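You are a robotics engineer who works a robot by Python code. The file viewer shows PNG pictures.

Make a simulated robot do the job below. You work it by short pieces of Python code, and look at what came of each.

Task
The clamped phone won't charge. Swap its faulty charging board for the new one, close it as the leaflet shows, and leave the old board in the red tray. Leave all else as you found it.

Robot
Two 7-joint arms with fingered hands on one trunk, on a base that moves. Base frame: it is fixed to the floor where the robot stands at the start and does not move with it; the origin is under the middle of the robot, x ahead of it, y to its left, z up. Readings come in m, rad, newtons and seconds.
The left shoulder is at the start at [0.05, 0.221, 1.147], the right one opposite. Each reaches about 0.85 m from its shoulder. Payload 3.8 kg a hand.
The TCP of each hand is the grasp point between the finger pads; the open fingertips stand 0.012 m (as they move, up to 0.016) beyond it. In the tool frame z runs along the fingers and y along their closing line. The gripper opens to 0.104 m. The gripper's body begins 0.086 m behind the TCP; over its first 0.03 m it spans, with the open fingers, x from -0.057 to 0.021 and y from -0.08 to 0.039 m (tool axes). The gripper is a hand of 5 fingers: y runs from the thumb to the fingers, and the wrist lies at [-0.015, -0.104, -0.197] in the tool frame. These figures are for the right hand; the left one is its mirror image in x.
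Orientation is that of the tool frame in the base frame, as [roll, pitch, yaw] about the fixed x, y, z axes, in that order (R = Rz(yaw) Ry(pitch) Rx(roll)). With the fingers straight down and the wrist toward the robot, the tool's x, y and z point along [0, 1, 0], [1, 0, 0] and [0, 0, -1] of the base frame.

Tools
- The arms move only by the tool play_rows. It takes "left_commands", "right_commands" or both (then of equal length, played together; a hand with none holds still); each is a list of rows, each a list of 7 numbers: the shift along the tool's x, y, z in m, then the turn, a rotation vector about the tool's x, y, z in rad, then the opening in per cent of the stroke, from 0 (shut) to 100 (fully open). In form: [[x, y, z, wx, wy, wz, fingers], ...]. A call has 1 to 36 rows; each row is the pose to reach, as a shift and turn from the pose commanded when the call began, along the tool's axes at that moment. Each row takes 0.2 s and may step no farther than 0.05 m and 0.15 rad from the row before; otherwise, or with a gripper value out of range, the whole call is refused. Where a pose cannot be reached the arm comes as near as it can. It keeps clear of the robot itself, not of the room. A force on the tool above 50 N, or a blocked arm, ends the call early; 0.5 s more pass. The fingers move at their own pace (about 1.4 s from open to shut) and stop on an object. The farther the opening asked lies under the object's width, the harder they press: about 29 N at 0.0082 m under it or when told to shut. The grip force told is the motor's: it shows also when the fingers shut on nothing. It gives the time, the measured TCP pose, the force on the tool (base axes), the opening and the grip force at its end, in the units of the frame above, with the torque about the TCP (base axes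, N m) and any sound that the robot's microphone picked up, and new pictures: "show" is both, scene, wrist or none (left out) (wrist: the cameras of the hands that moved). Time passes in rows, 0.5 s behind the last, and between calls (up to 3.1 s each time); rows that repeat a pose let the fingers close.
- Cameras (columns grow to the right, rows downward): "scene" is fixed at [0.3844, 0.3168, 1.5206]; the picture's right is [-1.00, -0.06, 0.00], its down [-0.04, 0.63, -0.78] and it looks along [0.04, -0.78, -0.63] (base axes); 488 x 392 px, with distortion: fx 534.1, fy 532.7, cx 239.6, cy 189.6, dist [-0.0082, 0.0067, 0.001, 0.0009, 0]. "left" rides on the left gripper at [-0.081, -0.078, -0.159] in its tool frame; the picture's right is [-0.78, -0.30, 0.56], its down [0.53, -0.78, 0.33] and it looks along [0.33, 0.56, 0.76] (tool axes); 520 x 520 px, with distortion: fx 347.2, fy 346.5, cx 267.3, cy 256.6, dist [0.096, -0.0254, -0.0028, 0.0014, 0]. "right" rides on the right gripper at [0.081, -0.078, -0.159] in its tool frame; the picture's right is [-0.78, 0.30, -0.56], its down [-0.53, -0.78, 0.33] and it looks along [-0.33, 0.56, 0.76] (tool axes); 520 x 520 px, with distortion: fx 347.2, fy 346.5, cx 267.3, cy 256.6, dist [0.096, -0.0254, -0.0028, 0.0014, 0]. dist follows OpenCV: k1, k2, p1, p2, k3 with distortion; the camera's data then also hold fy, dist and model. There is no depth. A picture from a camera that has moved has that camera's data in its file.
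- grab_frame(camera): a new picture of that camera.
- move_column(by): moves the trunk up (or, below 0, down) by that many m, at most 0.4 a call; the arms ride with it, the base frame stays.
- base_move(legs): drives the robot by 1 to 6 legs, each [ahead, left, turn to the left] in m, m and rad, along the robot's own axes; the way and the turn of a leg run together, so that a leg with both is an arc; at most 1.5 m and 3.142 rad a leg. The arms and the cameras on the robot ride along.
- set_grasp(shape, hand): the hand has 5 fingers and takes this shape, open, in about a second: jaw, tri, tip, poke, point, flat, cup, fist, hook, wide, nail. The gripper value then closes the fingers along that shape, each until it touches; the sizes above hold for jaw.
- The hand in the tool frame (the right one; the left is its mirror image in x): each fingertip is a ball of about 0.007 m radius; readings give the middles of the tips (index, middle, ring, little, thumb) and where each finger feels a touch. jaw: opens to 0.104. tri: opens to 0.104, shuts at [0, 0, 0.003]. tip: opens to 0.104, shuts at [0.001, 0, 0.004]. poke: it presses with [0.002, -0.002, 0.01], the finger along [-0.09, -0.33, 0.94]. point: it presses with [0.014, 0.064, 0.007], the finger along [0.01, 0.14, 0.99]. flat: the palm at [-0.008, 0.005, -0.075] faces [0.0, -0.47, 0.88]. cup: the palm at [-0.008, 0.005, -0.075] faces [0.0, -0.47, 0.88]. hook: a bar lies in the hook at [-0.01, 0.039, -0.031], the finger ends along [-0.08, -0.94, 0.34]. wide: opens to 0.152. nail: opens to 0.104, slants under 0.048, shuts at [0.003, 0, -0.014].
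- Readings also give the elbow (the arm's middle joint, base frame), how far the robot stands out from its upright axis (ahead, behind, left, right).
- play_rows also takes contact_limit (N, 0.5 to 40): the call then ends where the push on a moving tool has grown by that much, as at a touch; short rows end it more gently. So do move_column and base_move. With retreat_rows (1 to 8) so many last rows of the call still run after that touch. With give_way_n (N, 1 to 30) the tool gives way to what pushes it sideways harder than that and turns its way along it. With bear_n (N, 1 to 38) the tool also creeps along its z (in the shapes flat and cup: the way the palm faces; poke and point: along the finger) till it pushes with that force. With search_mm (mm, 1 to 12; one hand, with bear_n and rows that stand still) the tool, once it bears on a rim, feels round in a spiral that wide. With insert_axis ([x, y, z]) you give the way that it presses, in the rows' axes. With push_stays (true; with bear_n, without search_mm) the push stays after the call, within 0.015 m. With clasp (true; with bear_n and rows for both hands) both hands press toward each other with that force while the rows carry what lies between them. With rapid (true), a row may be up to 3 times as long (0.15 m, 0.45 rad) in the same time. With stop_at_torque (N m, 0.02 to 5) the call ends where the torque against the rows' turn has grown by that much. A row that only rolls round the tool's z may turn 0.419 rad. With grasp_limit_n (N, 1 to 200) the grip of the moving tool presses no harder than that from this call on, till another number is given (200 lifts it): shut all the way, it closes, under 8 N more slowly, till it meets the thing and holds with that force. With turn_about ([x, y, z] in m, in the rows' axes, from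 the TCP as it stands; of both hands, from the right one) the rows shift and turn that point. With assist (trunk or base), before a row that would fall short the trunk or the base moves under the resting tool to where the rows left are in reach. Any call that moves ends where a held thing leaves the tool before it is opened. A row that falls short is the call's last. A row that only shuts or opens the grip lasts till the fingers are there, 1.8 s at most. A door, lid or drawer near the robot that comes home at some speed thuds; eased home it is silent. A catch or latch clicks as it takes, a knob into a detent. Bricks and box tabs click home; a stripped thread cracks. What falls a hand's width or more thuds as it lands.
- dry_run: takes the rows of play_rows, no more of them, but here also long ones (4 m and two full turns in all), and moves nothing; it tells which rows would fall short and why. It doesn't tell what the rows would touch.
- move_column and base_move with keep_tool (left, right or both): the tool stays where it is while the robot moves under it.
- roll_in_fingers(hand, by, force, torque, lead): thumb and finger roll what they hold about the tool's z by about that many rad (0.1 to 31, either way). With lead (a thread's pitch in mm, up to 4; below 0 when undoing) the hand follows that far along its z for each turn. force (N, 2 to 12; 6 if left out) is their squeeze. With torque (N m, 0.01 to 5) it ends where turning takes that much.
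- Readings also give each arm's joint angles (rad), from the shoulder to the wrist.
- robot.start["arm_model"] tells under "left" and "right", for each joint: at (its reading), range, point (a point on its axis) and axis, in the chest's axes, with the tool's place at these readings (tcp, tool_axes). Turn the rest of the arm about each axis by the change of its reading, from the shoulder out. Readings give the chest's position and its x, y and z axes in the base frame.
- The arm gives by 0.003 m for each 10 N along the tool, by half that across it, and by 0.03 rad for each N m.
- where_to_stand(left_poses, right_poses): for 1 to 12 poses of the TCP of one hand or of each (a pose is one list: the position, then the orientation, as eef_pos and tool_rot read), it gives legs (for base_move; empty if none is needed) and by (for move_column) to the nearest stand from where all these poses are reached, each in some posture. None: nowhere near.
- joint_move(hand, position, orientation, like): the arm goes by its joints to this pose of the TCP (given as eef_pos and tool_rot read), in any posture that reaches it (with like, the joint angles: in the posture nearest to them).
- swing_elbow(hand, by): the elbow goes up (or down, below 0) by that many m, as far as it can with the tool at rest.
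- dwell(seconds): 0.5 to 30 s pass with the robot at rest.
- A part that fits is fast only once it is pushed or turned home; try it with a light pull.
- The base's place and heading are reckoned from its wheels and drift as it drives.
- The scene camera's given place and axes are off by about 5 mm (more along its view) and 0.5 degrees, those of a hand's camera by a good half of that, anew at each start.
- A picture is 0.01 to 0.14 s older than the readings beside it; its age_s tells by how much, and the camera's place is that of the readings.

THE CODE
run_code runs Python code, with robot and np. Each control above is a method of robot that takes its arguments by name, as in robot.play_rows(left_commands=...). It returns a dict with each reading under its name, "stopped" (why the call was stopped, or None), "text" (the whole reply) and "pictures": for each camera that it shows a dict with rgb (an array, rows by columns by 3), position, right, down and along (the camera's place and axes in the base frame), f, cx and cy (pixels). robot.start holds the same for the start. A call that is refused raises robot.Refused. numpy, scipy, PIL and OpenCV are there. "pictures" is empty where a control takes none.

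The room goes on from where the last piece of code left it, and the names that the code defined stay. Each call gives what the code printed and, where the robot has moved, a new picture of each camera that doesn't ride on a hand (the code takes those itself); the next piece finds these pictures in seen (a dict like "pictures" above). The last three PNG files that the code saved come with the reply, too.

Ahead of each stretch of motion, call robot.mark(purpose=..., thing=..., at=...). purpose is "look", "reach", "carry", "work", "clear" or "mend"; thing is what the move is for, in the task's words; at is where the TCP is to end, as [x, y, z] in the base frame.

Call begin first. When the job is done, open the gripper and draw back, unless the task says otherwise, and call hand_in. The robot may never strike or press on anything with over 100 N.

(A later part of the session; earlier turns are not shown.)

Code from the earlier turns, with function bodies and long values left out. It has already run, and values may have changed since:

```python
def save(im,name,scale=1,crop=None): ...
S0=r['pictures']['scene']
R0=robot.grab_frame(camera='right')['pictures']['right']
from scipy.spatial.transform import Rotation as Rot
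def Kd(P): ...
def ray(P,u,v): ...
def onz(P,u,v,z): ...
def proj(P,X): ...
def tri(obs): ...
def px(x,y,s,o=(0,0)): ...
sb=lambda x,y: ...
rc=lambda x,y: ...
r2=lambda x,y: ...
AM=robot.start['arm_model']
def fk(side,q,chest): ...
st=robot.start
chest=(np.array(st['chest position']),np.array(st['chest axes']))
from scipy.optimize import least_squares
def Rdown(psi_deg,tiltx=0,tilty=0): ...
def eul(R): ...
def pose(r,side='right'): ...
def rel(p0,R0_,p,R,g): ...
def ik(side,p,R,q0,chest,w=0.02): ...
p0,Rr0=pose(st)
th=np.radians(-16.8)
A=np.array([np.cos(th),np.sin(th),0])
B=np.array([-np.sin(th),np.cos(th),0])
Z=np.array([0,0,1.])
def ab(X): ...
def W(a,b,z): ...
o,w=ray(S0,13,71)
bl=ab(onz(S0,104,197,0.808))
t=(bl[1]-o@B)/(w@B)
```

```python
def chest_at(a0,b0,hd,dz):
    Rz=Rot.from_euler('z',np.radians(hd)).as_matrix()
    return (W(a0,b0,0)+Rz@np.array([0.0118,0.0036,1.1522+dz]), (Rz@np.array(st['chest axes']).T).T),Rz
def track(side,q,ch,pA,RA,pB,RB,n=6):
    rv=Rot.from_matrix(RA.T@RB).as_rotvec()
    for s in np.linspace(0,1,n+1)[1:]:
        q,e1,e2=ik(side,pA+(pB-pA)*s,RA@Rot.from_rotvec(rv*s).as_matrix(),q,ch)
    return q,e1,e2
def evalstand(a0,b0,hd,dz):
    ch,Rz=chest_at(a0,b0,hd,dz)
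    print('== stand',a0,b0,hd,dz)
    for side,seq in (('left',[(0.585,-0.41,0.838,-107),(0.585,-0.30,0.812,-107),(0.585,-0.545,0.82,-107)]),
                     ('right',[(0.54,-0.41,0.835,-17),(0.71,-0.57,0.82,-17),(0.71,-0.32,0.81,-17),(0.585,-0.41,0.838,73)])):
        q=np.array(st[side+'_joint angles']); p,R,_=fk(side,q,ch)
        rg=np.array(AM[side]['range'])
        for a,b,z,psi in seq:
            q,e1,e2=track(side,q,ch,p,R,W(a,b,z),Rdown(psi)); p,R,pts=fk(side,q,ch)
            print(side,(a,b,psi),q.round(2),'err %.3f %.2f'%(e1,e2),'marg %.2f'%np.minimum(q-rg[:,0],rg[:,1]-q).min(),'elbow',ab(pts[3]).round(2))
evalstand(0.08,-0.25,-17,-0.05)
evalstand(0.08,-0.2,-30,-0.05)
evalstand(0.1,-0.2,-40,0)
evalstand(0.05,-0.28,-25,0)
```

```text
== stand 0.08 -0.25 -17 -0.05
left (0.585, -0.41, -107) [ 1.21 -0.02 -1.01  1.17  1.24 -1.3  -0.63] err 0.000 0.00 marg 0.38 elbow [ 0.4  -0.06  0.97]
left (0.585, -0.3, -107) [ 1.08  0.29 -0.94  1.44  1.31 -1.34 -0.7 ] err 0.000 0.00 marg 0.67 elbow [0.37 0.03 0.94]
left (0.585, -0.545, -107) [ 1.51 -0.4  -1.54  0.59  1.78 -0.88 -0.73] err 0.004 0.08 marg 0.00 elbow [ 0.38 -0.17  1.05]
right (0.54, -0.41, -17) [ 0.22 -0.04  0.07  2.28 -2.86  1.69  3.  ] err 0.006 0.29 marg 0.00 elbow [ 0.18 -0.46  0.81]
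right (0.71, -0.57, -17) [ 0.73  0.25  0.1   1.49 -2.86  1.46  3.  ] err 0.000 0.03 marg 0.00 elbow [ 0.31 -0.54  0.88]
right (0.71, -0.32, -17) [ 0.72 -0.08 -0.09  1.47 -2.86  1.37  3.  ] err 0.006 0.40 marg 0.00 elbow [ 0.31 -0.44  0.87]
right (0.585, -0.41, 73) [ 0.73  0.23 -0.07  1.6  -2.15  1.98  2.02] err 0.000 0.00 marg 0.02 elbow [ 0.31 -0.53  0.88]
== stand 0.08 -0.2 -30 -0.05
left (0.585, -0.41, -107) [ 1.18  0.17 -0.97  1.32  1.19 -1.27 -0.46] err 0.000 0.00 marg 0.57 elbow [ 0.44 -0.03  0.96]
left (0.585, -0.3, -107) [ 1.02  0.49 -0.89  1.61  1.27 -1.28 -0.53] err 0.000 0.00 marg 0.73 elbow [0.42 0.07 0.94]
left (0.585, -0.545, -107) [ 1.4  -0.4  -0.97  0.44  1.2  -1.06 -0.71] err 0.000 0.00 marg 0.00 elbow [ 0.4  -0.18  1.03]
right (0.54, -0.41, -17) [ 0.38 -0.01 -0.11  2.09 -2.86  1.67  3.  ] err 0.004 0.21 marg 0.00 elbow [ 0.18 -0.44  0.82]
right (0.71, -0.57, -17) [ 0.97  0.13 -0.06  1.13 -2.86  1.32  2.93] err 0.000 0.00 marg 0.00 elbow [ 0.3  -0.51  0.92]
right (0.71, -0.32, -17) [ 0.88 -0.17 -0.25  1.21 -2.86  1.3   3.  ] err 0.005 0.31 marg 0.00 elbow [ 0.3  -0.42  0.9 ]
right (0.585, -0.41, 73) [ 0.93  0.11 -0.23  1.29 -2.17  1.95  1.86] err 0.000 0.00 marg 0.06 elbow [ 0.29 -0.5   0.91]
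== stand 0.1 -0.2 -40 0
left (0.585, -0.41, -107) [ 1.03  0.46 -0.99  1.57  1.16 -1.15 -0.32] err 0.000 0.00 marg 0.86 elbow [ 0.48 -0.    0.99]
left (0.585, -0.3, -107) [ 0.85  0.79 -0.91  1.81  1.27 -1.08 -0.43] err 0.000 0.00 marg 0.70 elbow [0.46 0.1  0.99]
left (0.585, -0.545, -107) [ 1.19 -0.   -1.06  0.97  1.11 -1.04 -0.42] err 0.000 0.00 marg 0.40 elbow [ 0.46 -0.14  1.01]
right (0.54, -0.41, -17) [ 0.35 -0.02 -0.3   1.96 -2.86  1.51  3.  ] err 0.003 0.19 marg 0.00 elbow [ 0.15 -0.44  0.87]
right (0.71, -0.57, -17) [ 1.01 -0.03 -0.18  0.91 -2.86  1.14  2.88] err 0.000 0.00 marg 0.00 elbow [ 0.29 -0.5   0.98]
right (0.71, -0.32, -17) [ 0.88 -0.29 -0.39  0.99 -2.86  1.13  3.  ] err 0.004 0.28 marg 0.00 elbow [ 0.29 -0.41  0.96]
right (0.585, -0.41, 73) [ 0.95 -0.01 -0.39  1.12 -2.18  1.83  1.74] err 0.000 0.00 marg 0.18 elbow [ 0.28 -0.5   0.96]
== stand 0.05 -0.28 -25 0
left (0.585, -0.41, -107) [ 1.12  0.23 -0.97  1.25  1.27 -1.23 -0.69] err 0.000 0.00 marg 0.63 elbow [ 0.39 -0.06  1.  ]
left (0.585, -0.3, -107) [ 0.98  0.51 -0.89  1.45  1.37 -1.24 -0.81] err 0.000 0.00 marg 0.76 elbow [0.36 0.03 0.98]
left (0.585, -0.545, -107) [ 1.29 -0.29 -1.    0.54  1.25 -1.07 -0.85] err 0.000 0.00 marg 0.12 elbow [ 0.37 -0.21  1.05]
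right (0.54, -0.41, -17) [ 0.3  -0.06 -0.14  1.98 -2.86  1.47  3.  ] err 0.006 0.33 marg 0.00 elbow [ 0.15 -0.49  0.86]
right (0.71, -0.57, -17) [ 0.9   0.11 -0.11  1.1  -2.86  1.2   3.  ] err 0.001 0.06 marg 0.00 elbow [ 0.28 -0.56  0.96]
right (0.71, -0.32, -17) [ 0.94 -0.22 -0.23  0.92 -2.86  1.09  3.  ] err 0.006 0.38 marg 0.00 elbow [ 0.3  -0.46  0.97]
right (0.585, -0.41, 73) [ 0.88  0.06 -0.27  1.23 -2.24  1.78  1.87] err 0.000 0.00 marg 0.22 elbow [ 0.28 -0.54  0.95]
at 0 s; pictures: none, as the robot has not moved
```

```python
save(R0,'a.png',14,(180,0,250,45))
save(S0,'b.png',20,(150,180,185,210))
for p in [(650,0),(717,99),(672,103),(607,5)]: print(ab(onz(*rc(*p),0.809)))
def ev1(a0,b0,hd,dz,seq):
    ch,Rz=chest_at(a0,b0,hd,dz); side='right'
    print('== stand',a0,b0,hd,dz)
    q=np.array(st[side+'_joint angles']); p,R,_=fk(side,q,ch); rg=np.array(AM[side]['range'])
    for a,b,z,psi in seq:
        q,e1,e2=track(side,q,ch,p,R,W(a,b,z),Rdown(psi)); p,R,pts=fk(side,q,ch)
        print((a,b,psi),q.round(2),'err %.3f %.2f'%(e1,e2),'marg %.2f'%np.minimum(q-rg[:,0],rg[:,1]-q).min(),'elbow',ab(pts[3]).round(2),'wrist',ab(pts[5]).round(2))
seq=[(0.585,-0.41,0.838,73),(0.585,-0.30,0.812,73),(0.54,-0.41,0.835,-17),(0.585,-0.41,0.838,73),(0.575,-0.545,0.82,73),(0.54,-0.41,0.835,-17),(0.70,-0.56,0.82,-17),(0.71,-0.32,0.81,-17)]
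ev1(0,0,0,0,seq); ev1(0,0,0,-0.1,seq); ev1(0.1,-0.05,0,-0.05,seq); ev1(0.12,-0.1,-17,-0.0,seq)
```

```text
[ 0.7149 -0.3284  0.809 ]
[ 0.7121 -0.3544  0.809 ]
[ 0.6962 -0.3522  0.809 ]
[ 0.6994 -0.3272  0.809 ]
== stand 0 0 0 0
(0.585, -0.41, 73) [ 0.75  1.04 -0.14  0.8  -1.62  1.78  1.37] err 0.000 0.00 marg 0.23 elbow [ 0.29 -0.4   1.04] wrist [ 0.6  -0.51  1.04]
(0.585, -0.3, 73) [ 0.55  0.95 -0.1   1.18 -1.59  1.62  1.65] err 0.000 0.00 marg 0.39 elbow [ 0.27 -0.39  1.  ] wrist [ 0.6  -0.4   1.01]
(0.54, -0.41, -17) [-0.05  0.54  0.74  1.88 -2.45  1.4   3.  ] err 0.000 0.00 marg 0.00 elbow [ 0.14 -0.36  0.91] wrist [ 0.44 -0.42  1.03]
(0.585, -0.41, 73) [ 0.76  0.91  0.15  0.8  -1.92  1.89  1.35] err 0.000 0.00 marg 0.12 elbow [ 0.3  -0.38  1.02] wrist [ 0.6  -0.51  1.04]
(0.575, -0.545, 73) [ 1.15  1.04 -0.06  0.19 -2.13  1.69  0.87] err 0.008 0.19 marg 0.16 elbow [ 0.32 -0.39  1.09] wrist [ 0.55 -0.62  1.03]
(0.54, -0.41, -17) [ 1.32  0.91 -0.14  0.03 -2.21  1.67  2.35] err 0.037 0.79 marg 0.00 elbow [ 0.35 -0.36  1.1 ] wrist [ 0.6  -0.56  1.01]
(0.7, -0.56, -17) [ 1.18  0.94 -0.08  0.19 -2.2   0.91  2.35] err 0.001 0.03 marg 0.16 elbow [ 0.34 -0.37  1.09] wrist [ 0.59 -0.57  1.02]
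(0.71, -0.32, -17) [ 1.45  0.58 -0.32  0.03 -2.43  1.14  2.73] err 0.017 0.37 marg 0.00 elbow [ 0.39 -0.27  1.11] wrist [ 0.69 -0.37  1.02]
== stand 0 0 0 -0.1
(0.585, -0.41, 73) [-0.94  1.84  0.8   0.9  -0.65  1.56  1.35] err 0.000 0.00 marg 0.21 elbow [ 0.28 -0.43  1.08] wrist [ 0.6  -0.51  1.04]
(0.585, -0.3, 73) [-0.91  1.82  0.8   1.28 -0.71  1.29  1.58] err 0.000 0.00 marg 0.24 elbow [ 0.28 -0.43  1.07] wrist [ 0.6  -0.4   1.01]
(0.54, -0.41, -17) [ 0.18  0.6   0.79  1.95 -2.47  1.71  3.  ] err 0.000 0.00 marg 0.00 elbow [ 0.19 -0.36  0.82] wrist [ 0.44 -0.42  1.03]
(0.585, -0.41, 73) [ 0.88  1.03  0.04  0.9  -1.77  2.01  1.52] err 0.000 0.00 marg 0.00 elbow [ 0.3  -0.4   0.96] wrist [ 0.6  -0.51  1.04]
(0.575, -0.545, 73) [ 1.45  1.1  -0.33  0.19 -2.07  1.87  0.96] err 0.007 0.15 marg 0.14 elbow [ 0.32 -0.4   1.04] wrist [ 0.56 -0.63  1.03]
(0.54, -0.41, -17) [ 1.61  0.92 -0.45  0.03 -2.19  1.86  2.46] err 0.041 0.84 marg 0.00 elbow [ 0.36 -0.35  1.05] wrist [ 0.62 -0.55  1.02]
(0.7, -0.56, -17) [ 1.6   0.97 -0.43  0.03 -2.18  1.06  2.36] err 0.001 0.02 marg 0.00 elbow [ 0.35 -0.37  1.05] wrist [ 0.6  -0.58  1.02]
(0.71, -0.32, -17) [ 1.66  0.59 -0.58  0.03 -2.32  1.35  2.79] err 0.018 0.41 marg 0.00 elbow [ 0.4  -0.26  1.06] wrist [ 0.71 -0.37  1.03]
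== stand 0.1 -0.05 0 -0.05
(0.585, -0.41, 73) [-0.5   1.26  0.71  1.59 -1.18  1.54  1.69] err 0.000 0.00 marg 0.47 elbow [ 0.27 -0.52  1.03] wrist [ 0.6  -0.51  1.04]
(0.585, -0.3, 73) [-0.49  1.39  0.49  1.82 -1.13  1.21  1.88] err 0.000 0.00 marg 0.66 elbow [ 0.29 -0.52  1.05] wrist [ 0.6  -0.4   1.01]
(0.54, -0.41, -17) [-0.14  0.28  0.91  2.35 -2.47  1.68  3.  ] err 0.000 0.00 marg 0.00 elbow [ 0.18 -0.36  0.83] wrist [ 0.44 -0.42  1.03]
(0.585, -0.41, 73) [ 0.14  0.83  0.61  1.59 -1.69  2.01  1.76] err 0.000 0.00 marg 0.00 elbow [ 0.3  -0.45  0.91] wrist [ 0.6  -0.51  1.04]
(0.575, -0.545, 73) [ 0.11  1.05  0.64  1.1  -1.68  2.01  1.34] err 0.000 0.00 marg 0.00 elbow [ 0.31 -0.49  0.97] wrist [ 0.59 -0.65  1.02]
(0.54, -0.41, -17) [-0.11  0.26  0.92  2.35 -2.5   1.7   2.97] err 0.000 0.00 marg 0.03 elbow [ 0.19 -0.35  0.82] wrist [ 0.44 -0.42  1.03]
(0.7, -0.56, -17) [ 0.31  0.73  0.75  1.4  -2.45  1.43  2.73] err 0.000 0.00 marg 0.27 elbow [ 0.33 -0.43  0.9 ] wrist [ 0.6  -0.57  1.02]
(0.71, -0.32, -17) [ 0.39  0.26  0.47  1.87 -2.86  1.57  3.  ] err 0.001 0.06 marg 0.00 elbow [ 0.33 -0.3   0.83] wrist [ 0.6  -0.35  1.01]
== stand 0.12 -0.1 -17 -0.0
(0.585, -0.41, 73) [-1.05  2.01  0.74  1.55 -0.64  1.02  1.5 ] err 0.000 0.00 marg 0.11 elbow [ 0.31 -0.57  1.18] wrist [ 0.6  -0.51  1.04]
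(0.585, -0.3, 73) [-1.12  2.2   0.76  1.68 -0.63  0.76  1.67] err 0.000 0.00 marg 0.03 elbow [ 0.36 -0.54  1.18] wrist [ 0.6  -0.4   1.01]
(0.54, -0.41, -17) [-0.42  2.57 -0.22  2.3  -0.05 -0.43  2.57] err 0.000 0.00 marg 0.00 elbow [ 0.32 -0.48  1.34] wrist [ 0.44 -0.42  1.03]
(0.585, -0.41, 73) [-0.87  2.14  0.43  1.55 -0.4   0.95  1.35] err 0.000 0.00 marg 0.29 elbow [ 0.33 -0.56  1.21] wrist [ 0.6  -0.51  1.04]
(0.575, -0.545, 73) [-1.01  2.06  0.45  1.17 -0.35  1.23  1.07] err 0.000 0.00 marg 0.14 elbow [ 0.32 -0.57  1.18] wrist [ 0.59 -0.65  1.02]
(0.54, -0.41, -17) [-0.38  2.41 -0.2   2.3   0.19 -0.44  2.21] err 0.000 0.00 marg 0.16 elbow [ 0.3  -0.52  1.32] wrist [ 0.44 -0.42  1.03]
(0.7, -0.56, -17) [-0.83  2.4   0.    1.4   0.2   0.14  2.2 ] err 0.000 0.00 marg 0.17 elbow [ 0.36 -0.52  1.24] wrist [ 0.6  -0.57  1.02]
(0.71, -0.32, -17) [-0.97  2.57  0.48  1.69  0.95 -0.46  1.6 ] err 0.000 0.00 marg 0.00 elbow [ 0.41 -0.47  1.24] wrist [ 0.61 -0.33  1.01]
at 0 s; pictures: a.png, b.png
```

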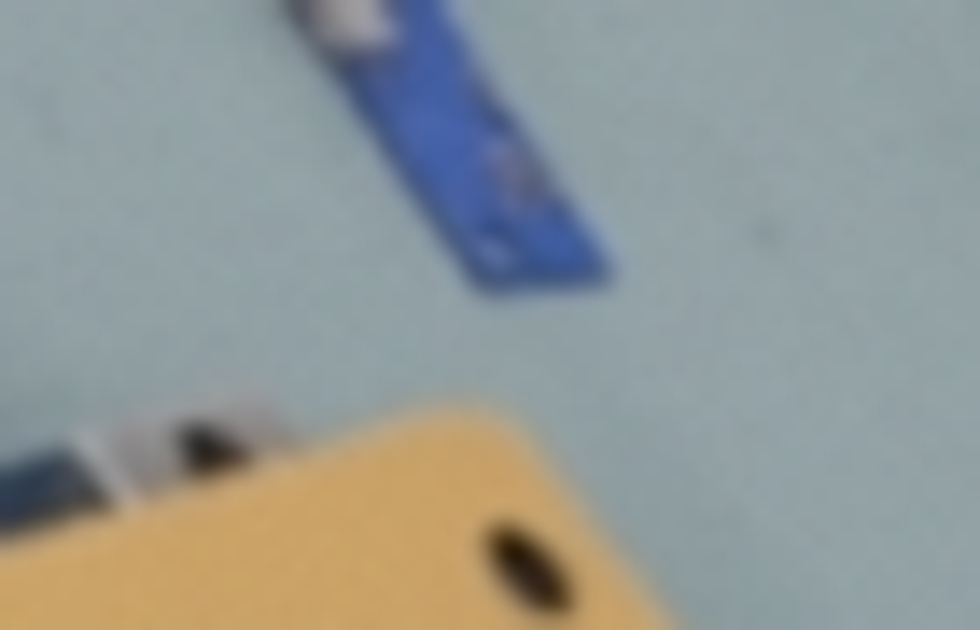

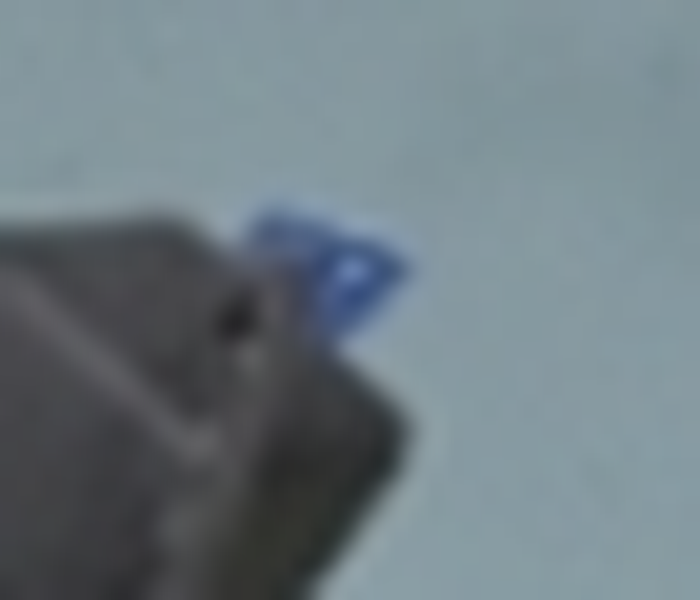

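```python
handpts=np.array([[0,0,0],[0,0.074,0.011],[0,-0.068,0.011],[-0.058,0.07,0],[0.081,-0.078,-0.159],[0.11,-0.09,-0.18],[-0.015,-0.104,-0.197],[0,0.04,-0.1]])
def ev2(ch,q,seq):
    side='right'; p,R,_=fk(side,q,ch); rg=np.array(AM[side]['range'])
    for a,b,z,psi in seq:
        q,e1,e2=track(side,q,ch,p,R,W(a,b,z),Rdown(psi)); p,R,pts=fk(side,q,ch)
        print((a,b,psi),q.round(2),'err %.3f %.2f'%(e1,e2),'marg %.2f'%np.minimum(q-rg[:,0],rg[:,1]-q).min(),'elbow',ab(pts[3]).round(2),'wrist',ab(pts[5]).round(2))
qs=np.array(st['right_joint angles'])
def swing(qg):
    for s in np.linspace(0,1,11):
        p,R,pts=fk('right',qs+(qg-qs)*s,chest); H=np.array([ab(p+R@h) for h in handpts])
        print('  %.1f'%s,ab(p).round(3),'minb %.3f minz %.3f'%(H[:,1].min(),H[:,2].min()),'elbow',ab(pts[3]).round(2))
for psi,seed in ((-107,[0.5,0.4,0.7,1.5,1.2,-1.3,1.0]),(73,[0.5,1.0,0.5,1.0,1.0,-1.7,-1.5]),(-17,[0.3,0.6,0.9,1.6,0.3,-1.5,-0.2])):
    qg,e1,e2=ik('right',W(0.585,-0.41,0.93),Rdown(psi),np.array(seed),chest,0.01); print(psi,qg,e1,e2); swing(qg)
    if psi==-107:
        ev2(chest,qg,[(0.585,-0.41,0.838,-107),(0.585,-0.30,0.812,-107),(0.54,-0.41,0.835,-17),(0.587,-0.62,0.82,-107),(0.585,-0.41,0.838,-107),(0.575,-0.545,0.82,-107),(0.54,-0.41,0.835,-17),(0.70,-0.56,0.82,-50),(0.705,-0.33,0.81,-24)])
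```

```text
-107 [ 0.7676  1.2435 -0.4774  1.6164  0.6858 -2.0071  1.865 ] 2.0426151801100502e-05 0.0007833309333340971
  0.0 [ 0.388 -0.588  0.92 ] minb -0.633 minz 0.909 elbow [ 0.04 -0.45  1.02]
  0.1 [ 0.508 -0.528  0.953] minb -0.602 minz 0.915 elbow [ 0.07 -0.45  1.  ]
  0.2 [ 0.596 -0.477  1.013] minb -0.565 minz 0.957 elbow [ 0.11 -0.44  0.99]
  0.3 [ 0.656 -0.45   1.075] minb -0.523 minz 1.012 elbow [ 0.14 -0.44  0.99]
  0.4 [ 0.699 -0.444  1.116] minb -0.520 minz 1.055 elbow [ 0.17 -0.44  0.99]
  0.5 [ 0.732 -0.448  1.124] minb -0.535 minz 1.072 elbow [ 0.19 -0.43  1.  ]
  0.6 [ 0.752 -0.451  1.1  ] minb -0.541 minz 1.060 elbow [ 0.22 -0.43  1.01]
  0.7 [ 0.753 -0.446  1.053] minb -0.534 minz 1.024 elbow [ 0.24 -0.43  1.02]
  0.8 [ 0.725 -0.435  0.997] minb -0.517 minz 0.970 elbow [ 0.25 -0.43  1.04]
  0.9 [ 0.667 -0.422  0.95 ] minb -0.498 minz 0.932 elbow [ 0.26 -0.43  1.06]
  1.0 [ 0.585 -0.41   0.93 ] minb -0.484 minz 0.919 elbow [ 0.27 -0.43  1.08]
(0.585, -0.41, -107) [ 0.63  1.19 -0.53  1.55  0.65 -1.83  1.96] err 0.000 0.00 marg 0.18 elbow [ 0.26 -0.43  1.05] wrist [ 0.57 -0.31  1.04]
(0.585, -0.3, -107) [ 0.74  0.95 -0.64  1.58  0.52 -2.    2.1 ] err 0.000 0.00 marg 0.01 elbow [ 0.3  -0.38  1.01] wrist [ 0.57 -0.2   1.01]
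(0.54, -0.41, -17) [ 0.12  2.09 -0.79  1.89  0.98 -0.14  1.18] err 0.000 0.00 marg 0.48 elbow [ 0.21 -0.44  1.27] wrist [ 0.44 -0.42  1.03]
(0.587, -0.62, -107) [ 0.63  1.29 -0.53  0.98  0.72 -1.36  1.55] err 0.000 0.00 marg 0.65 elbow [ 0.26 -0.44  1.07] wrist [ 0.57 -0.52  1.02]
(0.585, -0.41, -107) [ 0.65  1.21 -0.57  1.55  0.67 -1.82  1.98] err 0.000 0.00 marg 0.19 elbow [ 0.27 -0.43  1.06] wrist [ 0.57 -0.31  1.04]
(0.575, -0.545, -107) [ 0.5   1.38 -0.54  1.32  0.8  -1.48  1.81] err 0.000 0.00 marg 0.53 elbow [ 0.24 -0.45  1.09] wrist [ 0.56 -0.44  1.02]
(0.54, -0.41, -17) [ 0.13  2.08 -0.8   1.89  1.   -0.15  1.14] err 0.000 0.00 marg 0.48 elbow [ 0.21 -0.44  1.27] wrist [ 0.44 -0.42  1.03]
(0.7, -0.56, -50) [-1.15  2.15  0.12  0.75  2.49 -0.39  0.34] err 0.001 0.01 marg 0.00 elbow [ 0.34 -0.38  1.16] wrist [ 0.6  -0.51  1.02]
(0.705, -0.33, -24) [-0.89  2.5  -0.12  1.33  2.39 -0.06  0.47] err 0.000 0.00 marg 0.06 elbow [ 0.37 -0.3   1.24] wrist [ 0.6  -0.33  1.01]
73 [ 0.8579  1.0022  0.0741  0.9117  1.3447 -2.0071 -1.6283] 6.733951594052266e-06 0.00026577832952816587
  0.0 [ 0.388 -0.588  0.92 ] minb -0.633 minz 0.909 elbow [ 0.04 -0.45  1.02]
  0.1 [ 0.499 -0.568  0.959] minb -0.630 minz 0.919 elbow [ 0.07 -0.44  1.  ]
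  0.2 [ 0.577 -0.58   1.022] minb -0.621 minz 0.967 elbow [ 0.1  -0.44  0.98]
  0.3 [ 0.621 -0.625  1.067] minb -0.653 minz 0.996 elbow [ 0.13 -0.43  0.97]
  0.4 [ 0.642 -0.68   1.064] minb -0.715 minz 0.995 elbow [ 0.16 -0.43  0.97]
  0.5 [ 0.653 -0.709  1.014] minb -0.754 minz 0.956 elbow [ 0.19 -0.42  0.97]
  0.6 [ 0.659 -0.692  0.946] minb -0.748 minz 0.904 elbow [ 0.22 -0.41  0.98]
  0.7 [ 0.658 -0.632  0.891] minb -0.686 minz 0.873 elbow [ 0.24 -0.41  0.99]
  0.8 [ 0.645 -0.55   0.869] minb -0.577 minz 0.846 elbow [ 0.27 -0.4   1.01]
  0.9 [ 0.62  -0.47   0.885] minb -0.526 minz 0.859 elbow [ 0.29 -0.4   1.03]
  1.0 [ 0.585 -0.41   0.93 ] minb -0.514 minz 0.919 elbow [ 0.3  -0.4   1.05]
-17 [ 0.4061  0.5441  0.7016  1.7922  0.4979 -1.7119 -0.2403] 1.1430119675838132e-06 1.6584590717670392e-05
  0.0 [ 0.388 -0.588  0.92 ] minb -0.633 minz 0.909 elbow [ 0.04 -0.45  1.02]
  0.1 [ 0.475 -0.569  0.962] minb -0.621 minz 0.925 elbow [ 0.05 -0.44  1.  ]
  0.2 [ 0.535 -0.567  1.028] minb -0.607 minz 0.974 elbow [ 0.07 -0.43  0.98]
  0.3 [ 0.564 -0.587  1.091] minb -0.619 minz 1.028 elbow [ 0.08 -0.42  0.96]
  0.4 [ 0.571 -0.624  1.128] minb -0.665 minz 1.047 elbow [ 0.1  -0.41  0.95]
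  0.5 [ 0.569 -0.661  1.124] minb -0.711 minz 1.055 elbow [ 0.12 -0.4   0.93]
  0.6 [ 0.572 -0.676  1.083] minb -0.738 minz 1.016 elbow [ 0.14 -0.39  0.93]
  0.7 [ 0.584 -0.655  1.024] minb -0.728 minz 0.965 elbow [ 0.17 -0.37  0.92]
  0.8 [ 0.598 -0.594  0.969] minb -0.676 minz 0.925 elbow [ 0.19 -0.36  0.92]
  0.9 [ 0.602 -0.505  0.936] minb -0.585 minz 0.910 elbow [ 0.22 -0.35  0.92]
  1.0 [ 0.585 -0.41   0.93 ] minb -0.468 minz 0.919 elbow [ 0.24 -0.33  0.92]
at 0 s; pictures: none, as the robot has not moved
```

```python
rg=np.array(AM['right']['range'])
def family(p,R,seeds):
    out=[]
    for q3 in np.arange(-0.8,2.2,0.3):
        best=None
        for seed in seeds:
            q0=np.array(seed,float); q0[2]=q3
            def f(x):
                q=np.insert(x,2,q3); a,Bm,_=fk('right',q,chest)
                return np.r_[(a-p)*10,Rot.from_matrix(Bm@R.T).as_rotvec()]
            s=least_squares(f,np.delete(q0,2))
            q=np.insert(s.x,2,q3)
            if s.cost<1e-8 and q[5]<0.3 and q[3]>0 and abs(q[1])<1.6: best=q;break
        if best is not None:
            print(best.round(2),'marg %.2f'%np.minimum(best-rg[:,0],rg[:,1]-best).min(),'elbow',ab(fk('right',best,chest)[2][3]).round(2)); out.append(best)
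    return out
seeds=[[0.7,0.5,0,1.6,0.6,-1.6,1.5],[0.5,0.2,1,1.6,-0.5,-1.3,1.3]]
F=family(W(0.583,-0.41,0.93),Rdown(-107),seeds); print()
_=family(W(0.583,-0.41,0.838),Rdown(-107),seeds); print()
_=family(W(0.583,-0.30,0.812),Rdown(-107),seeds)
print(robot.where_to_stand(right_poses=[[*W(a,b,z),*eul(Rdown(psi))] for a,b,z,psi in [(0.585,-0.41,0.838,-107),(0.585,-0.30,0.812,-107),(0.54,-0.41,0.835,-17),(0.587,-0.62,0.82,-107),(0.575,-0.545,0.82,-107),(0.70,-0.56,0.82,-50),(0.705,-0.33,0.81,-24)]])['text'])
```

```text
[ 1.    1.34 -0.8   1.63  0.83 -1.94  1.95] marg 0.07 elbow [ 0.27 -0.44  1.11]
[ 0.78  1.26 -0.5   1.63  0.71 -2.    1.88] marg 0.01 elbow [ 0.27 -0.43  1.08]
[ 0.62  1.09 -0.2   1.63  0.47 -2.09  1.73] marg -0.08 elbow [ 0.27 -0.42  1.04]
[ 0.59  0.77  0.1   1.63 -0.02 -2.16  1.39] marg -0.15 elbow [ 0.28 -0.36  0.97]
[ 0.71  0.36  0.4   1.63 -0.64 -2.03  0.98] marg -0.02 elbow [ 0.31 -0.25  0.93]
[ 0.92  0.02  0.7   1.63 -1.1  -1.76  0.74] marg 0.25 elbow [ 0.33 -0.16  0.96]
[ 1.17 -0.2   1.    1.63 -1.42 -1.48  0.65] marg 0.21 elbow [ 0.35 -0.09  1.01]
[ 1.43 -0.31  1.3   1.63 -1.68 -1.23  0.64] marg 0.09 elbow [ 0.36 -0.06  1.07]
[ 1.69 -0.34  1.6   1.63 -1.95 -1.01  0.7 ] marg 0.06 elbow [ 0.36 -0.05  1.14]
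[ 1.95 -0.29  1.9   1.63 -2.28 -0.81  0.85] marg 0.11 elbow [ 0.36 -0.06  1.21]

[ 0.81  1.28 -0.8   1.56  0.77 -1.77  2.04] marg 0.24 elbow [ 0.27 -0.43  1.08]
[ 0.6   1.19 -0.5   1.56  0.64 -1.84  1.96] marg 0.17 elbow [ 0.26 -0.43  1.05]
[ 0.46  1.01 -0.2   1.56  0.4  -1.92  1.81] marg 0.09 elbow [ 0.26 -0.41  1.  ]
[ 0.44  0.7   0.1   1.56 -0.02 -1.97  1.51] marg 0.03 elbow [ 0.26 -0.35  0.94]
[ 0.55  0.33  0.4   1.56 -0.54 -1.88  1.16] marg 0.13 elbow [ 0.27 -0.26  0.91]
[ 0.74  0.02  0.7   1.56 -0.96 -1.66  0.92] marg 0.35 elbow [ 0.29 -0.17  0.92]
[ 0.97 -0.18  1.    1.56 -1.26 -1.41  0.8 ] marg 0.22 elbow [ 0.32 -0.1   0.96]
[ 1.21 -0.29  1.3   1.56 -1.52 -1.18  0.75] marg 0.11 elbow [ 0.34 -0.07  1.02]
[ 1.47 -0.32  1.6   1.56 -1.77 -0.96  0.77] marg 0.08 elbow [ 0.36 -0.05  1.08]
[ 1.72 -0.28  1.9   1.56 -2.09 -0.75  0.87] marg 0.13 elbow [ 0.37 -0.06  1.14]

[ 0.83  1.01 -0.8   1.59  0.63 -1.96  2.18] marg 0.05 elbow [ 0.3  -0.39  1.03]
[ 0.65  0.87 -0.5   1.59  0.4  -2.03  2.03] marg -0.03 elbow [ 0.29 -0.37  0.99]
[ 0.54  0.64 -0.2   1.59  0.04 -2.08  1.78] marg -0.08 elbow [ 0.27 -0.32  0.94]
[ 0.52  0.31  0.1   1.59 -0.44 -2.02  1.46] marg -0.02 elbow [ 0.26 -0.25  0.9 ]
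[ 0.6  -0.02  0.4   1.59 -0.88 -1.83  1.19] marg 0.18 elbow [ 0.26 -0.16  0.9 ]
[ 0.77 -0.29  0.7   1.59 -1.2  -1.59  1.05] marg 0.11 elbow [ 0.27 -0.08  0.93]
[ 0.97 -0.46  1.    1.59 -1.45 -1.37  0.99] marg -0.06 elbow [ 0.28 -0.03  0.97]
[ 1.2  -0.55  1.3   1.59 -1.66 -1.17  0.99] marg -0.14 elbow [ 0.3  -0.01  1.02]
[ 1.43 -0.57  1.6   1.59 -1.88 -1.    1.03] marg -0.17 elbow [0.31 0.   1.07]
[ 1.66 -0.53  1.9   1.59 -2.14 -0.83  1.13] marg -0.13 elbow [ 0.33 -0.    1.12]
legs: [[0.075, -0.075, 0.0]]
by: 0.0
at 0 s; pictures: scene
```

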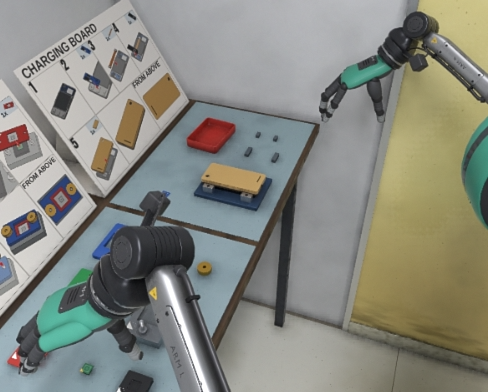

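```python
pl0,Rl0=pose(st,'left')
seqL=[(0.583,-0.41,0.90,-107),(0.583,-0.41,0.838,-107),(0.583,-0.30,0.812,-107),(0.54,-0.41,0.835,-17),(0.587,-0.62,0.82,-107),(0.585,-0.41,0.835,-107),(0.575,-0.545,0.82,-107),(0.54,-0.41,0.835,-17),(0.70,-0.565,0.82,-50),(0.705,-0.33,0.81,-24)]
def toRobot(a0,b0,hd,p,R):
    Rz=Rot.from_euler('z',np.radians(hd)).as_matrix()
    return Rz.T@(p-W(a0,b0,0)),Rz.T@R
def test(a0,b0,hd,verbose=True):
    rows=[rel(pl0,Rl0,*toRobot(a0,b0,hd,W(a,b,z),Rdown(psi)),100) for a,b,z,psi in seqL]
    d=robot.dry_run(left_commands=rows); print('==',a0,b0,hd,d['text'].split('\n')[0][:400])
    d2=robot.dry_run(right_commands=[rel(p0,Rr0,*toRobot(a0,b0,hd,p0,Rr0),100)]); print('   R:',d2['text'].split('\n')[0][:300])
    ch,Rz=chest_at(a0,b0,hd,0); side='left'
    q=np.array(st[side+'_joint angles']); p,R,_=fk(side,q,ch); rg=np.array(AM[side]['range']); print('   left lands',ab(p))
    out=[]
    for a,b,z,psi in seqL:
        q,e1,e2=track(side,q,ch,p,R,W(a,b,z),Rdown(psi),3); p,R,pts=fk(side,q,ch)
        out.append('%.2f/%.2f'%(np.minimum(q-rg[:,0],rg[:,1]-q).min(),q[3]))
    print('   ',out)
    q=np.array(st['right_joint angles'])
    for s in np.linspace(0,1,7)[1:]:
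        c,_=chest_at(a0*s,b0*s,hd*s,0); q,e1,e2=ik('right',p0,Rr0,q,c)
    print('   right',q.round(2),e1,e2,'elbow',ab(fk('right',q,c)[2][3]))
    return d
for s in [(0.1,-0.2,-40),(0.13,-0.24,-40),(0.15,-0.2,-45),(0.13,-0.27,-32)]: d=test(*s)
print(d.keys())
```

```text
== 0.1 -0.2 -40 left hand would fall short: row 5, 9 (row 5: joint 2 at its end (1 is at the shoulder); short by 0.008 m and 0.052 rad; another posture of the arm reaches the last pose; with assist the robot looks for a place from which the rows are in reach)
   R: every row is in reach
   left lands [ 0.6262 -0.4807  0.9516]
    ['0.71/1.63', '0.82/1.58', '0.70/1.82', '0.13/1.74', '0.00/0.27', '0.90/1.57', '0.43/1.02', '0.13/1.74', '0.01/0.21', '0.55/1.54']
   right [-0.7   1.55  0.74  2.23 -1.54  0.84  3.  ] 0.0014525252291502462 0.0635989696108886 elbow [-0.0314 -0.6983  1.1391]
== 0.13 -0.24 -40 every row is in reach
   R: every row is in reach
   left lands [ 0.6562 -0.5207  0.9516]
    ['0.66/1.85', '0.71/1.80', '0.52/2.00', '0.05/1.95', '0.21/0.88', '0.66/1.79', '0.47/1.35', '0.10/1.95', '0.21/0.93', '0.47/1.76']
   right [ 0.05  0.71  0.22  2.45 -2.07  1.6   3.  ] 3.590834157491039e-05 0.0010777450248606248 elbow [ 0.0235 -0.6421  0.9269]
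== 0.15 -0.2 -45 every row is in reach
   R: every row is in reach
   left lands [ 0.6497 -0.5255  0.9516]
    ['0.62/1.90', '0.67/1.84', '0.44/2.07', '0.00/1.91', '0.21/0.86', '0.68/1.83', '0.47/1.35', '0.04/1.90', '0.22/0.92', '0.41/1.80']
   right [-0.55  1.48  0.6   2.32 -1.59  0.9   3.  ] 0.0007183831259535345 0.02868639822224884 elbow [-0.0346 -0.6794  1.1236]
== 0.13 -0.27 -32 every row is in reach
   R: right hand would fall short: row 1 (row 1: joint 4 at its end (1 is at the shoulder); short by 0.12 m and 0.14 rad; the last pose is in reach with the trunk moved by 0.05 m; with assist the robot looks for a place from which the rows are in reach)
   left lands [ 0.6901 -0.4747  0.9516]
    ['0.69/1.79', '0.78/1.74', '0.60/1.91', '0.10/1.94', '0.10/0.82', '0.62/1.73', '0.37/1.30', '0.15/1.94', '0.10/0.86', '0.52/1.69']
   right [-0.05  0.57  0.41  2.51 -2.04  1.75  3.  ] 0.004597920732120823 0.10050521017245694 elbow [ 0.0594 -0.6493  0.9064]
dict_keys(['stopped', 'text', 'every row is in reach', 'left fingertips at the last pose, as now bent (base frame)', 'pictures'])
at 0 s; pictures: scene
```

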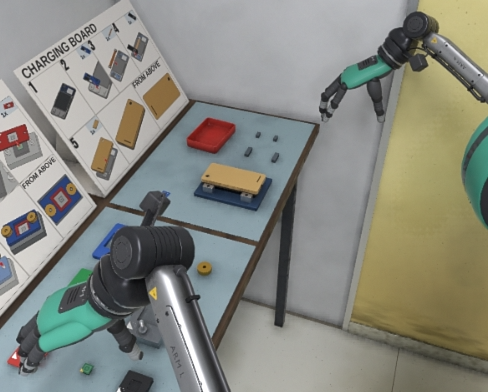

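```python
LOG=[]
def show(r,side='left'):
    p,R=pose(r,side)
    print('t',r.get('clock'),'stopped',r['stopped'],'| ab',ab(p),'psi %.2f'%np.degrees(np.arctan2(R[1,1],R[0,1])),'z-axis',ab(R[:,2]).round(3),'| F',r[side+'_wrist_force'],'M',r[side+'_moment'],'| w',r[side+'_grip_width'],'gf',r[side+'_gripper_force'])
robot.mark(purpose='reach',thing='back cover of the clamped phone',at=list(W(0.645,-0.51,0.952)))
r=robot.base_move(legs=[[0.0675,-0.114,-0.349]],keep_tool='right')
print(r['text']); print('elbow',ab(r['right_elbow']),'left',ab(r['left_eef_pos']))
L1=robot.grab_frame(camera='left')['pictures']['left']; r1=r; save(L1,'l.png',2)
```

```text
clock: 3.7
left_eef_pos: [0.5812, -0.3791, 0.9509]
left_tool_rot: [3.141, 0.001, 1.215]
left_wrist_force: [0.7, 0.9, 0.2]
left_moment: [-0.02, 0.02, -0.01]
left_grip_width: 0.1037
left_gripper_force: 0.1
left_shape: jaw
left_fingertips: [[-0.0058, 0.0578, 0.0032], [0.0106, 0.0584, 0.004], [0.0285, 0.0599, 0.0007], [0.0429, 0.0569, -0.0179], [-0.0008, -0.0587, 0.0025]]
left_joint angles: [1.286, 0.094, -1.018, 1.414, 0.468, -1.613, 0.965]
left_elbow: [0.4276, -0.0238, 1.042]
right_eef_pos: [0.1979, -0.675, 0.9196]
right_tool_rot: [-3.139, 0.004, 1.567]
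right_wrist_force: [-1.2, -0.2, -0.3]
right_moment: [0.01, -0.03, -0.02]
right_grip_width: 0.1037
right_gripper_force: 0.1
right_shape: jaw
right_fingertips: [[0.0057, 0.057, 0.0037], [-0.0108, 0.0589, 0.0039], [-0.0279, 0.0589, 0.0005], [-0.0431, 0.0571, -0.0188], [0.0001, -0.0597, 0.0015]]
right_joint angles: [-0.644, 0.84, 1.063, 2.131, -1.667, 1.344, 2.702]
right_elbow: [-0.1723, -0.5268, 1.0101]
trunk travel left (down, up): [-0.225, 0.231]
robot x, y, heading: [0.0458, -0.1214, -0.358]
stands out: [0.67, 0.378, 0.342, 0.564]
chest position: [0.0549, -0.1251, 1.1517]
chest axes: [[0.9281, -0.3445, -0.1409], [0.348, 0.9375, -0.0002], [0.1321, -0.0489, 0.99]]
elbow [-0.0127 -0.5541  1.0101] left [ 0.666  -0.1949  0.9509]
at 4 s; pictures: scene, l.png
```

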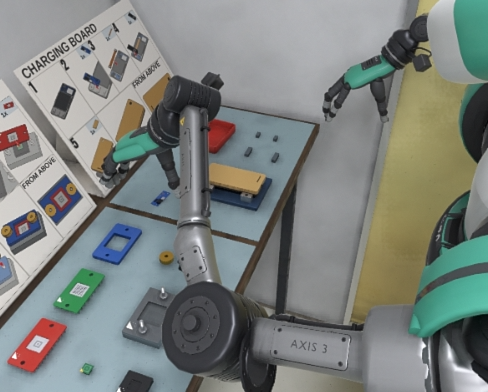

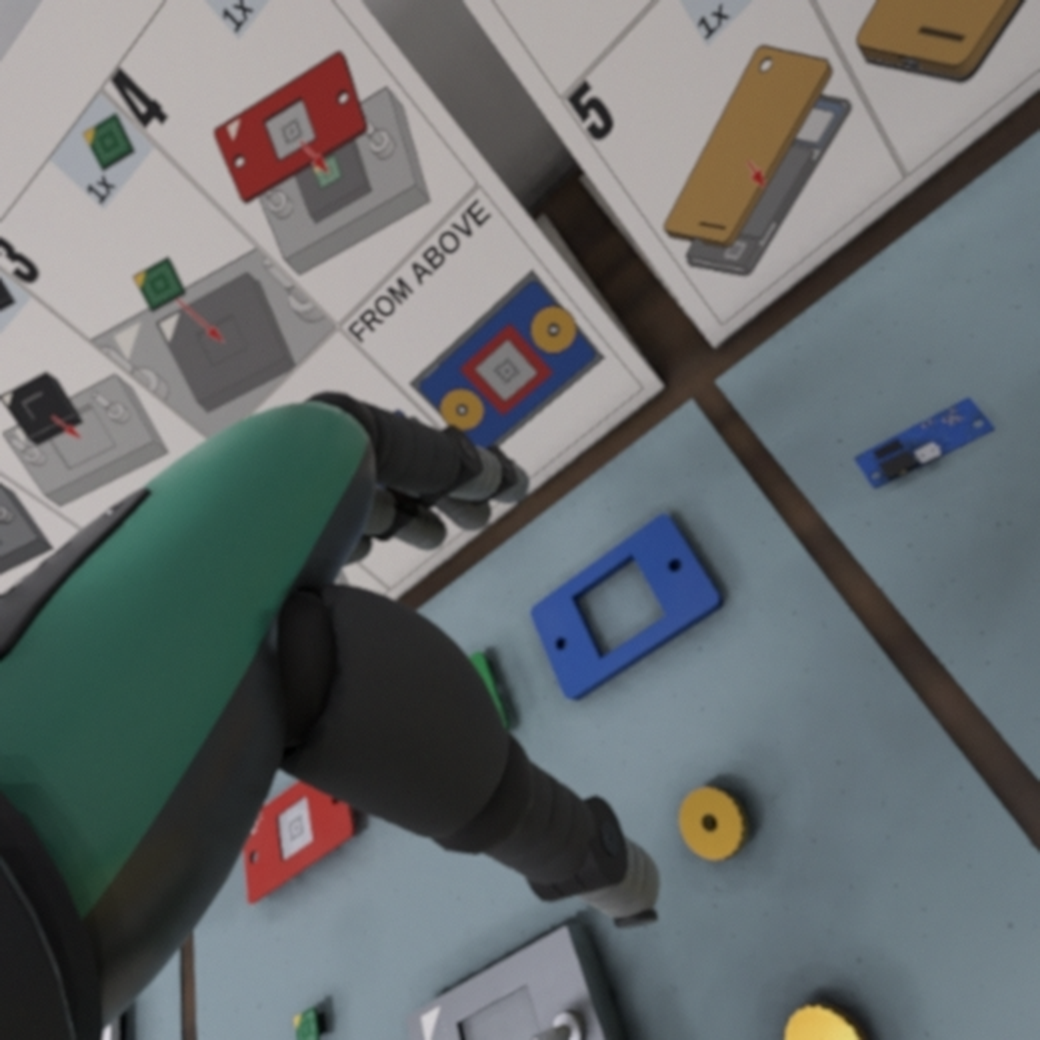

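```python
save(L1,'a.png',10,(415,185,510,255))
r=robot.base_move(legs=[[0.071,-0.108,-0.34]],keep_tool='right')
print(r['text']); print('elbow',ab(r['right_elbow']),'left',ab(r['left_eef_pos']))
L2=robot.grab_frame(camera='left')['pictures']['left']; r2_=r; save(L2,'l.png',2)
R2=robot.grab_frame(camera='right')['pictures']['right']; save(R2,'r.png',2)
```

```text
clock: 6.1
left_eef_pos: [0.5244, -0.5678, 0.9517]
left_tool_rot: [-3.141, 0.002, 1.002]
left_wrist_force: [0.2, 0.3, 0.4]
left_moment: [-0.01, -0.03, -0.01]
left_grip_width: 0.1037
left_gripper_force: 0.1
left_shape: jaw
left_fingertips: [[-0.0058, 0.0578, 0.0032], [0.0106, 0.0584, 0.004], [0.0285, 0.0599, 0.0007], [0.0429, 0.0569, -0.0179], [-0.0008, -0.0587, 0.0025]]
left_joint angles: [1.292, 0.093, -1.014, 1.415, 0.469, -1.62, 0.965]
left_elbow: [0.448, -0.1867, 1.0386]
right_eef_pos: [0.1976, -0.6747, 0.9193]
right_tool_rot: [-3.135, 0.002, 1.567]
right_wrist_force: [0.6, -0.5, -1.5]
right_moment: [0.02, -0.02, -0.03]
right_grip_width: 0.1037
right_gripper_force: 0.0
right_shape: jaw
right_fingertips: [[0.0057, 0.057, 0.0037], [-0.0108, 0.0589, 0.0039], [-0.0279, 0.0589, 0.0005], [-0.0431, 0.0571, -0.0188], [0.0001, -0.0597, 0.0015]]
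right_joint angles: [-0.585, 1.101, 0.791, 2.34, -1.723, 1.178, 2.979]
right_elbow: [-0.2188, -0.6095, 1.0445]
trunk travel left (down, up): [-0.223, 0.233]
robot x, y, heading: [0.0508, -0.2007, -0.573]
stands out: [0.67, 0.362, 0.328, 0.564]
chest position: [0.0636, -0.208, 1.1501]
chest axes: [[0.8327, -0.5349, -0.1436], [0.5404, 0.8414, -0.0003], [0.121, -0.0773, 0.9896]]
cut short: leg 1
elbow [-0.0333 -0.6467  1.0445] left [ 0.6661 -0.392   0.9517]
at 6 s; pictures: scene, a.png, l.png, r.png
```

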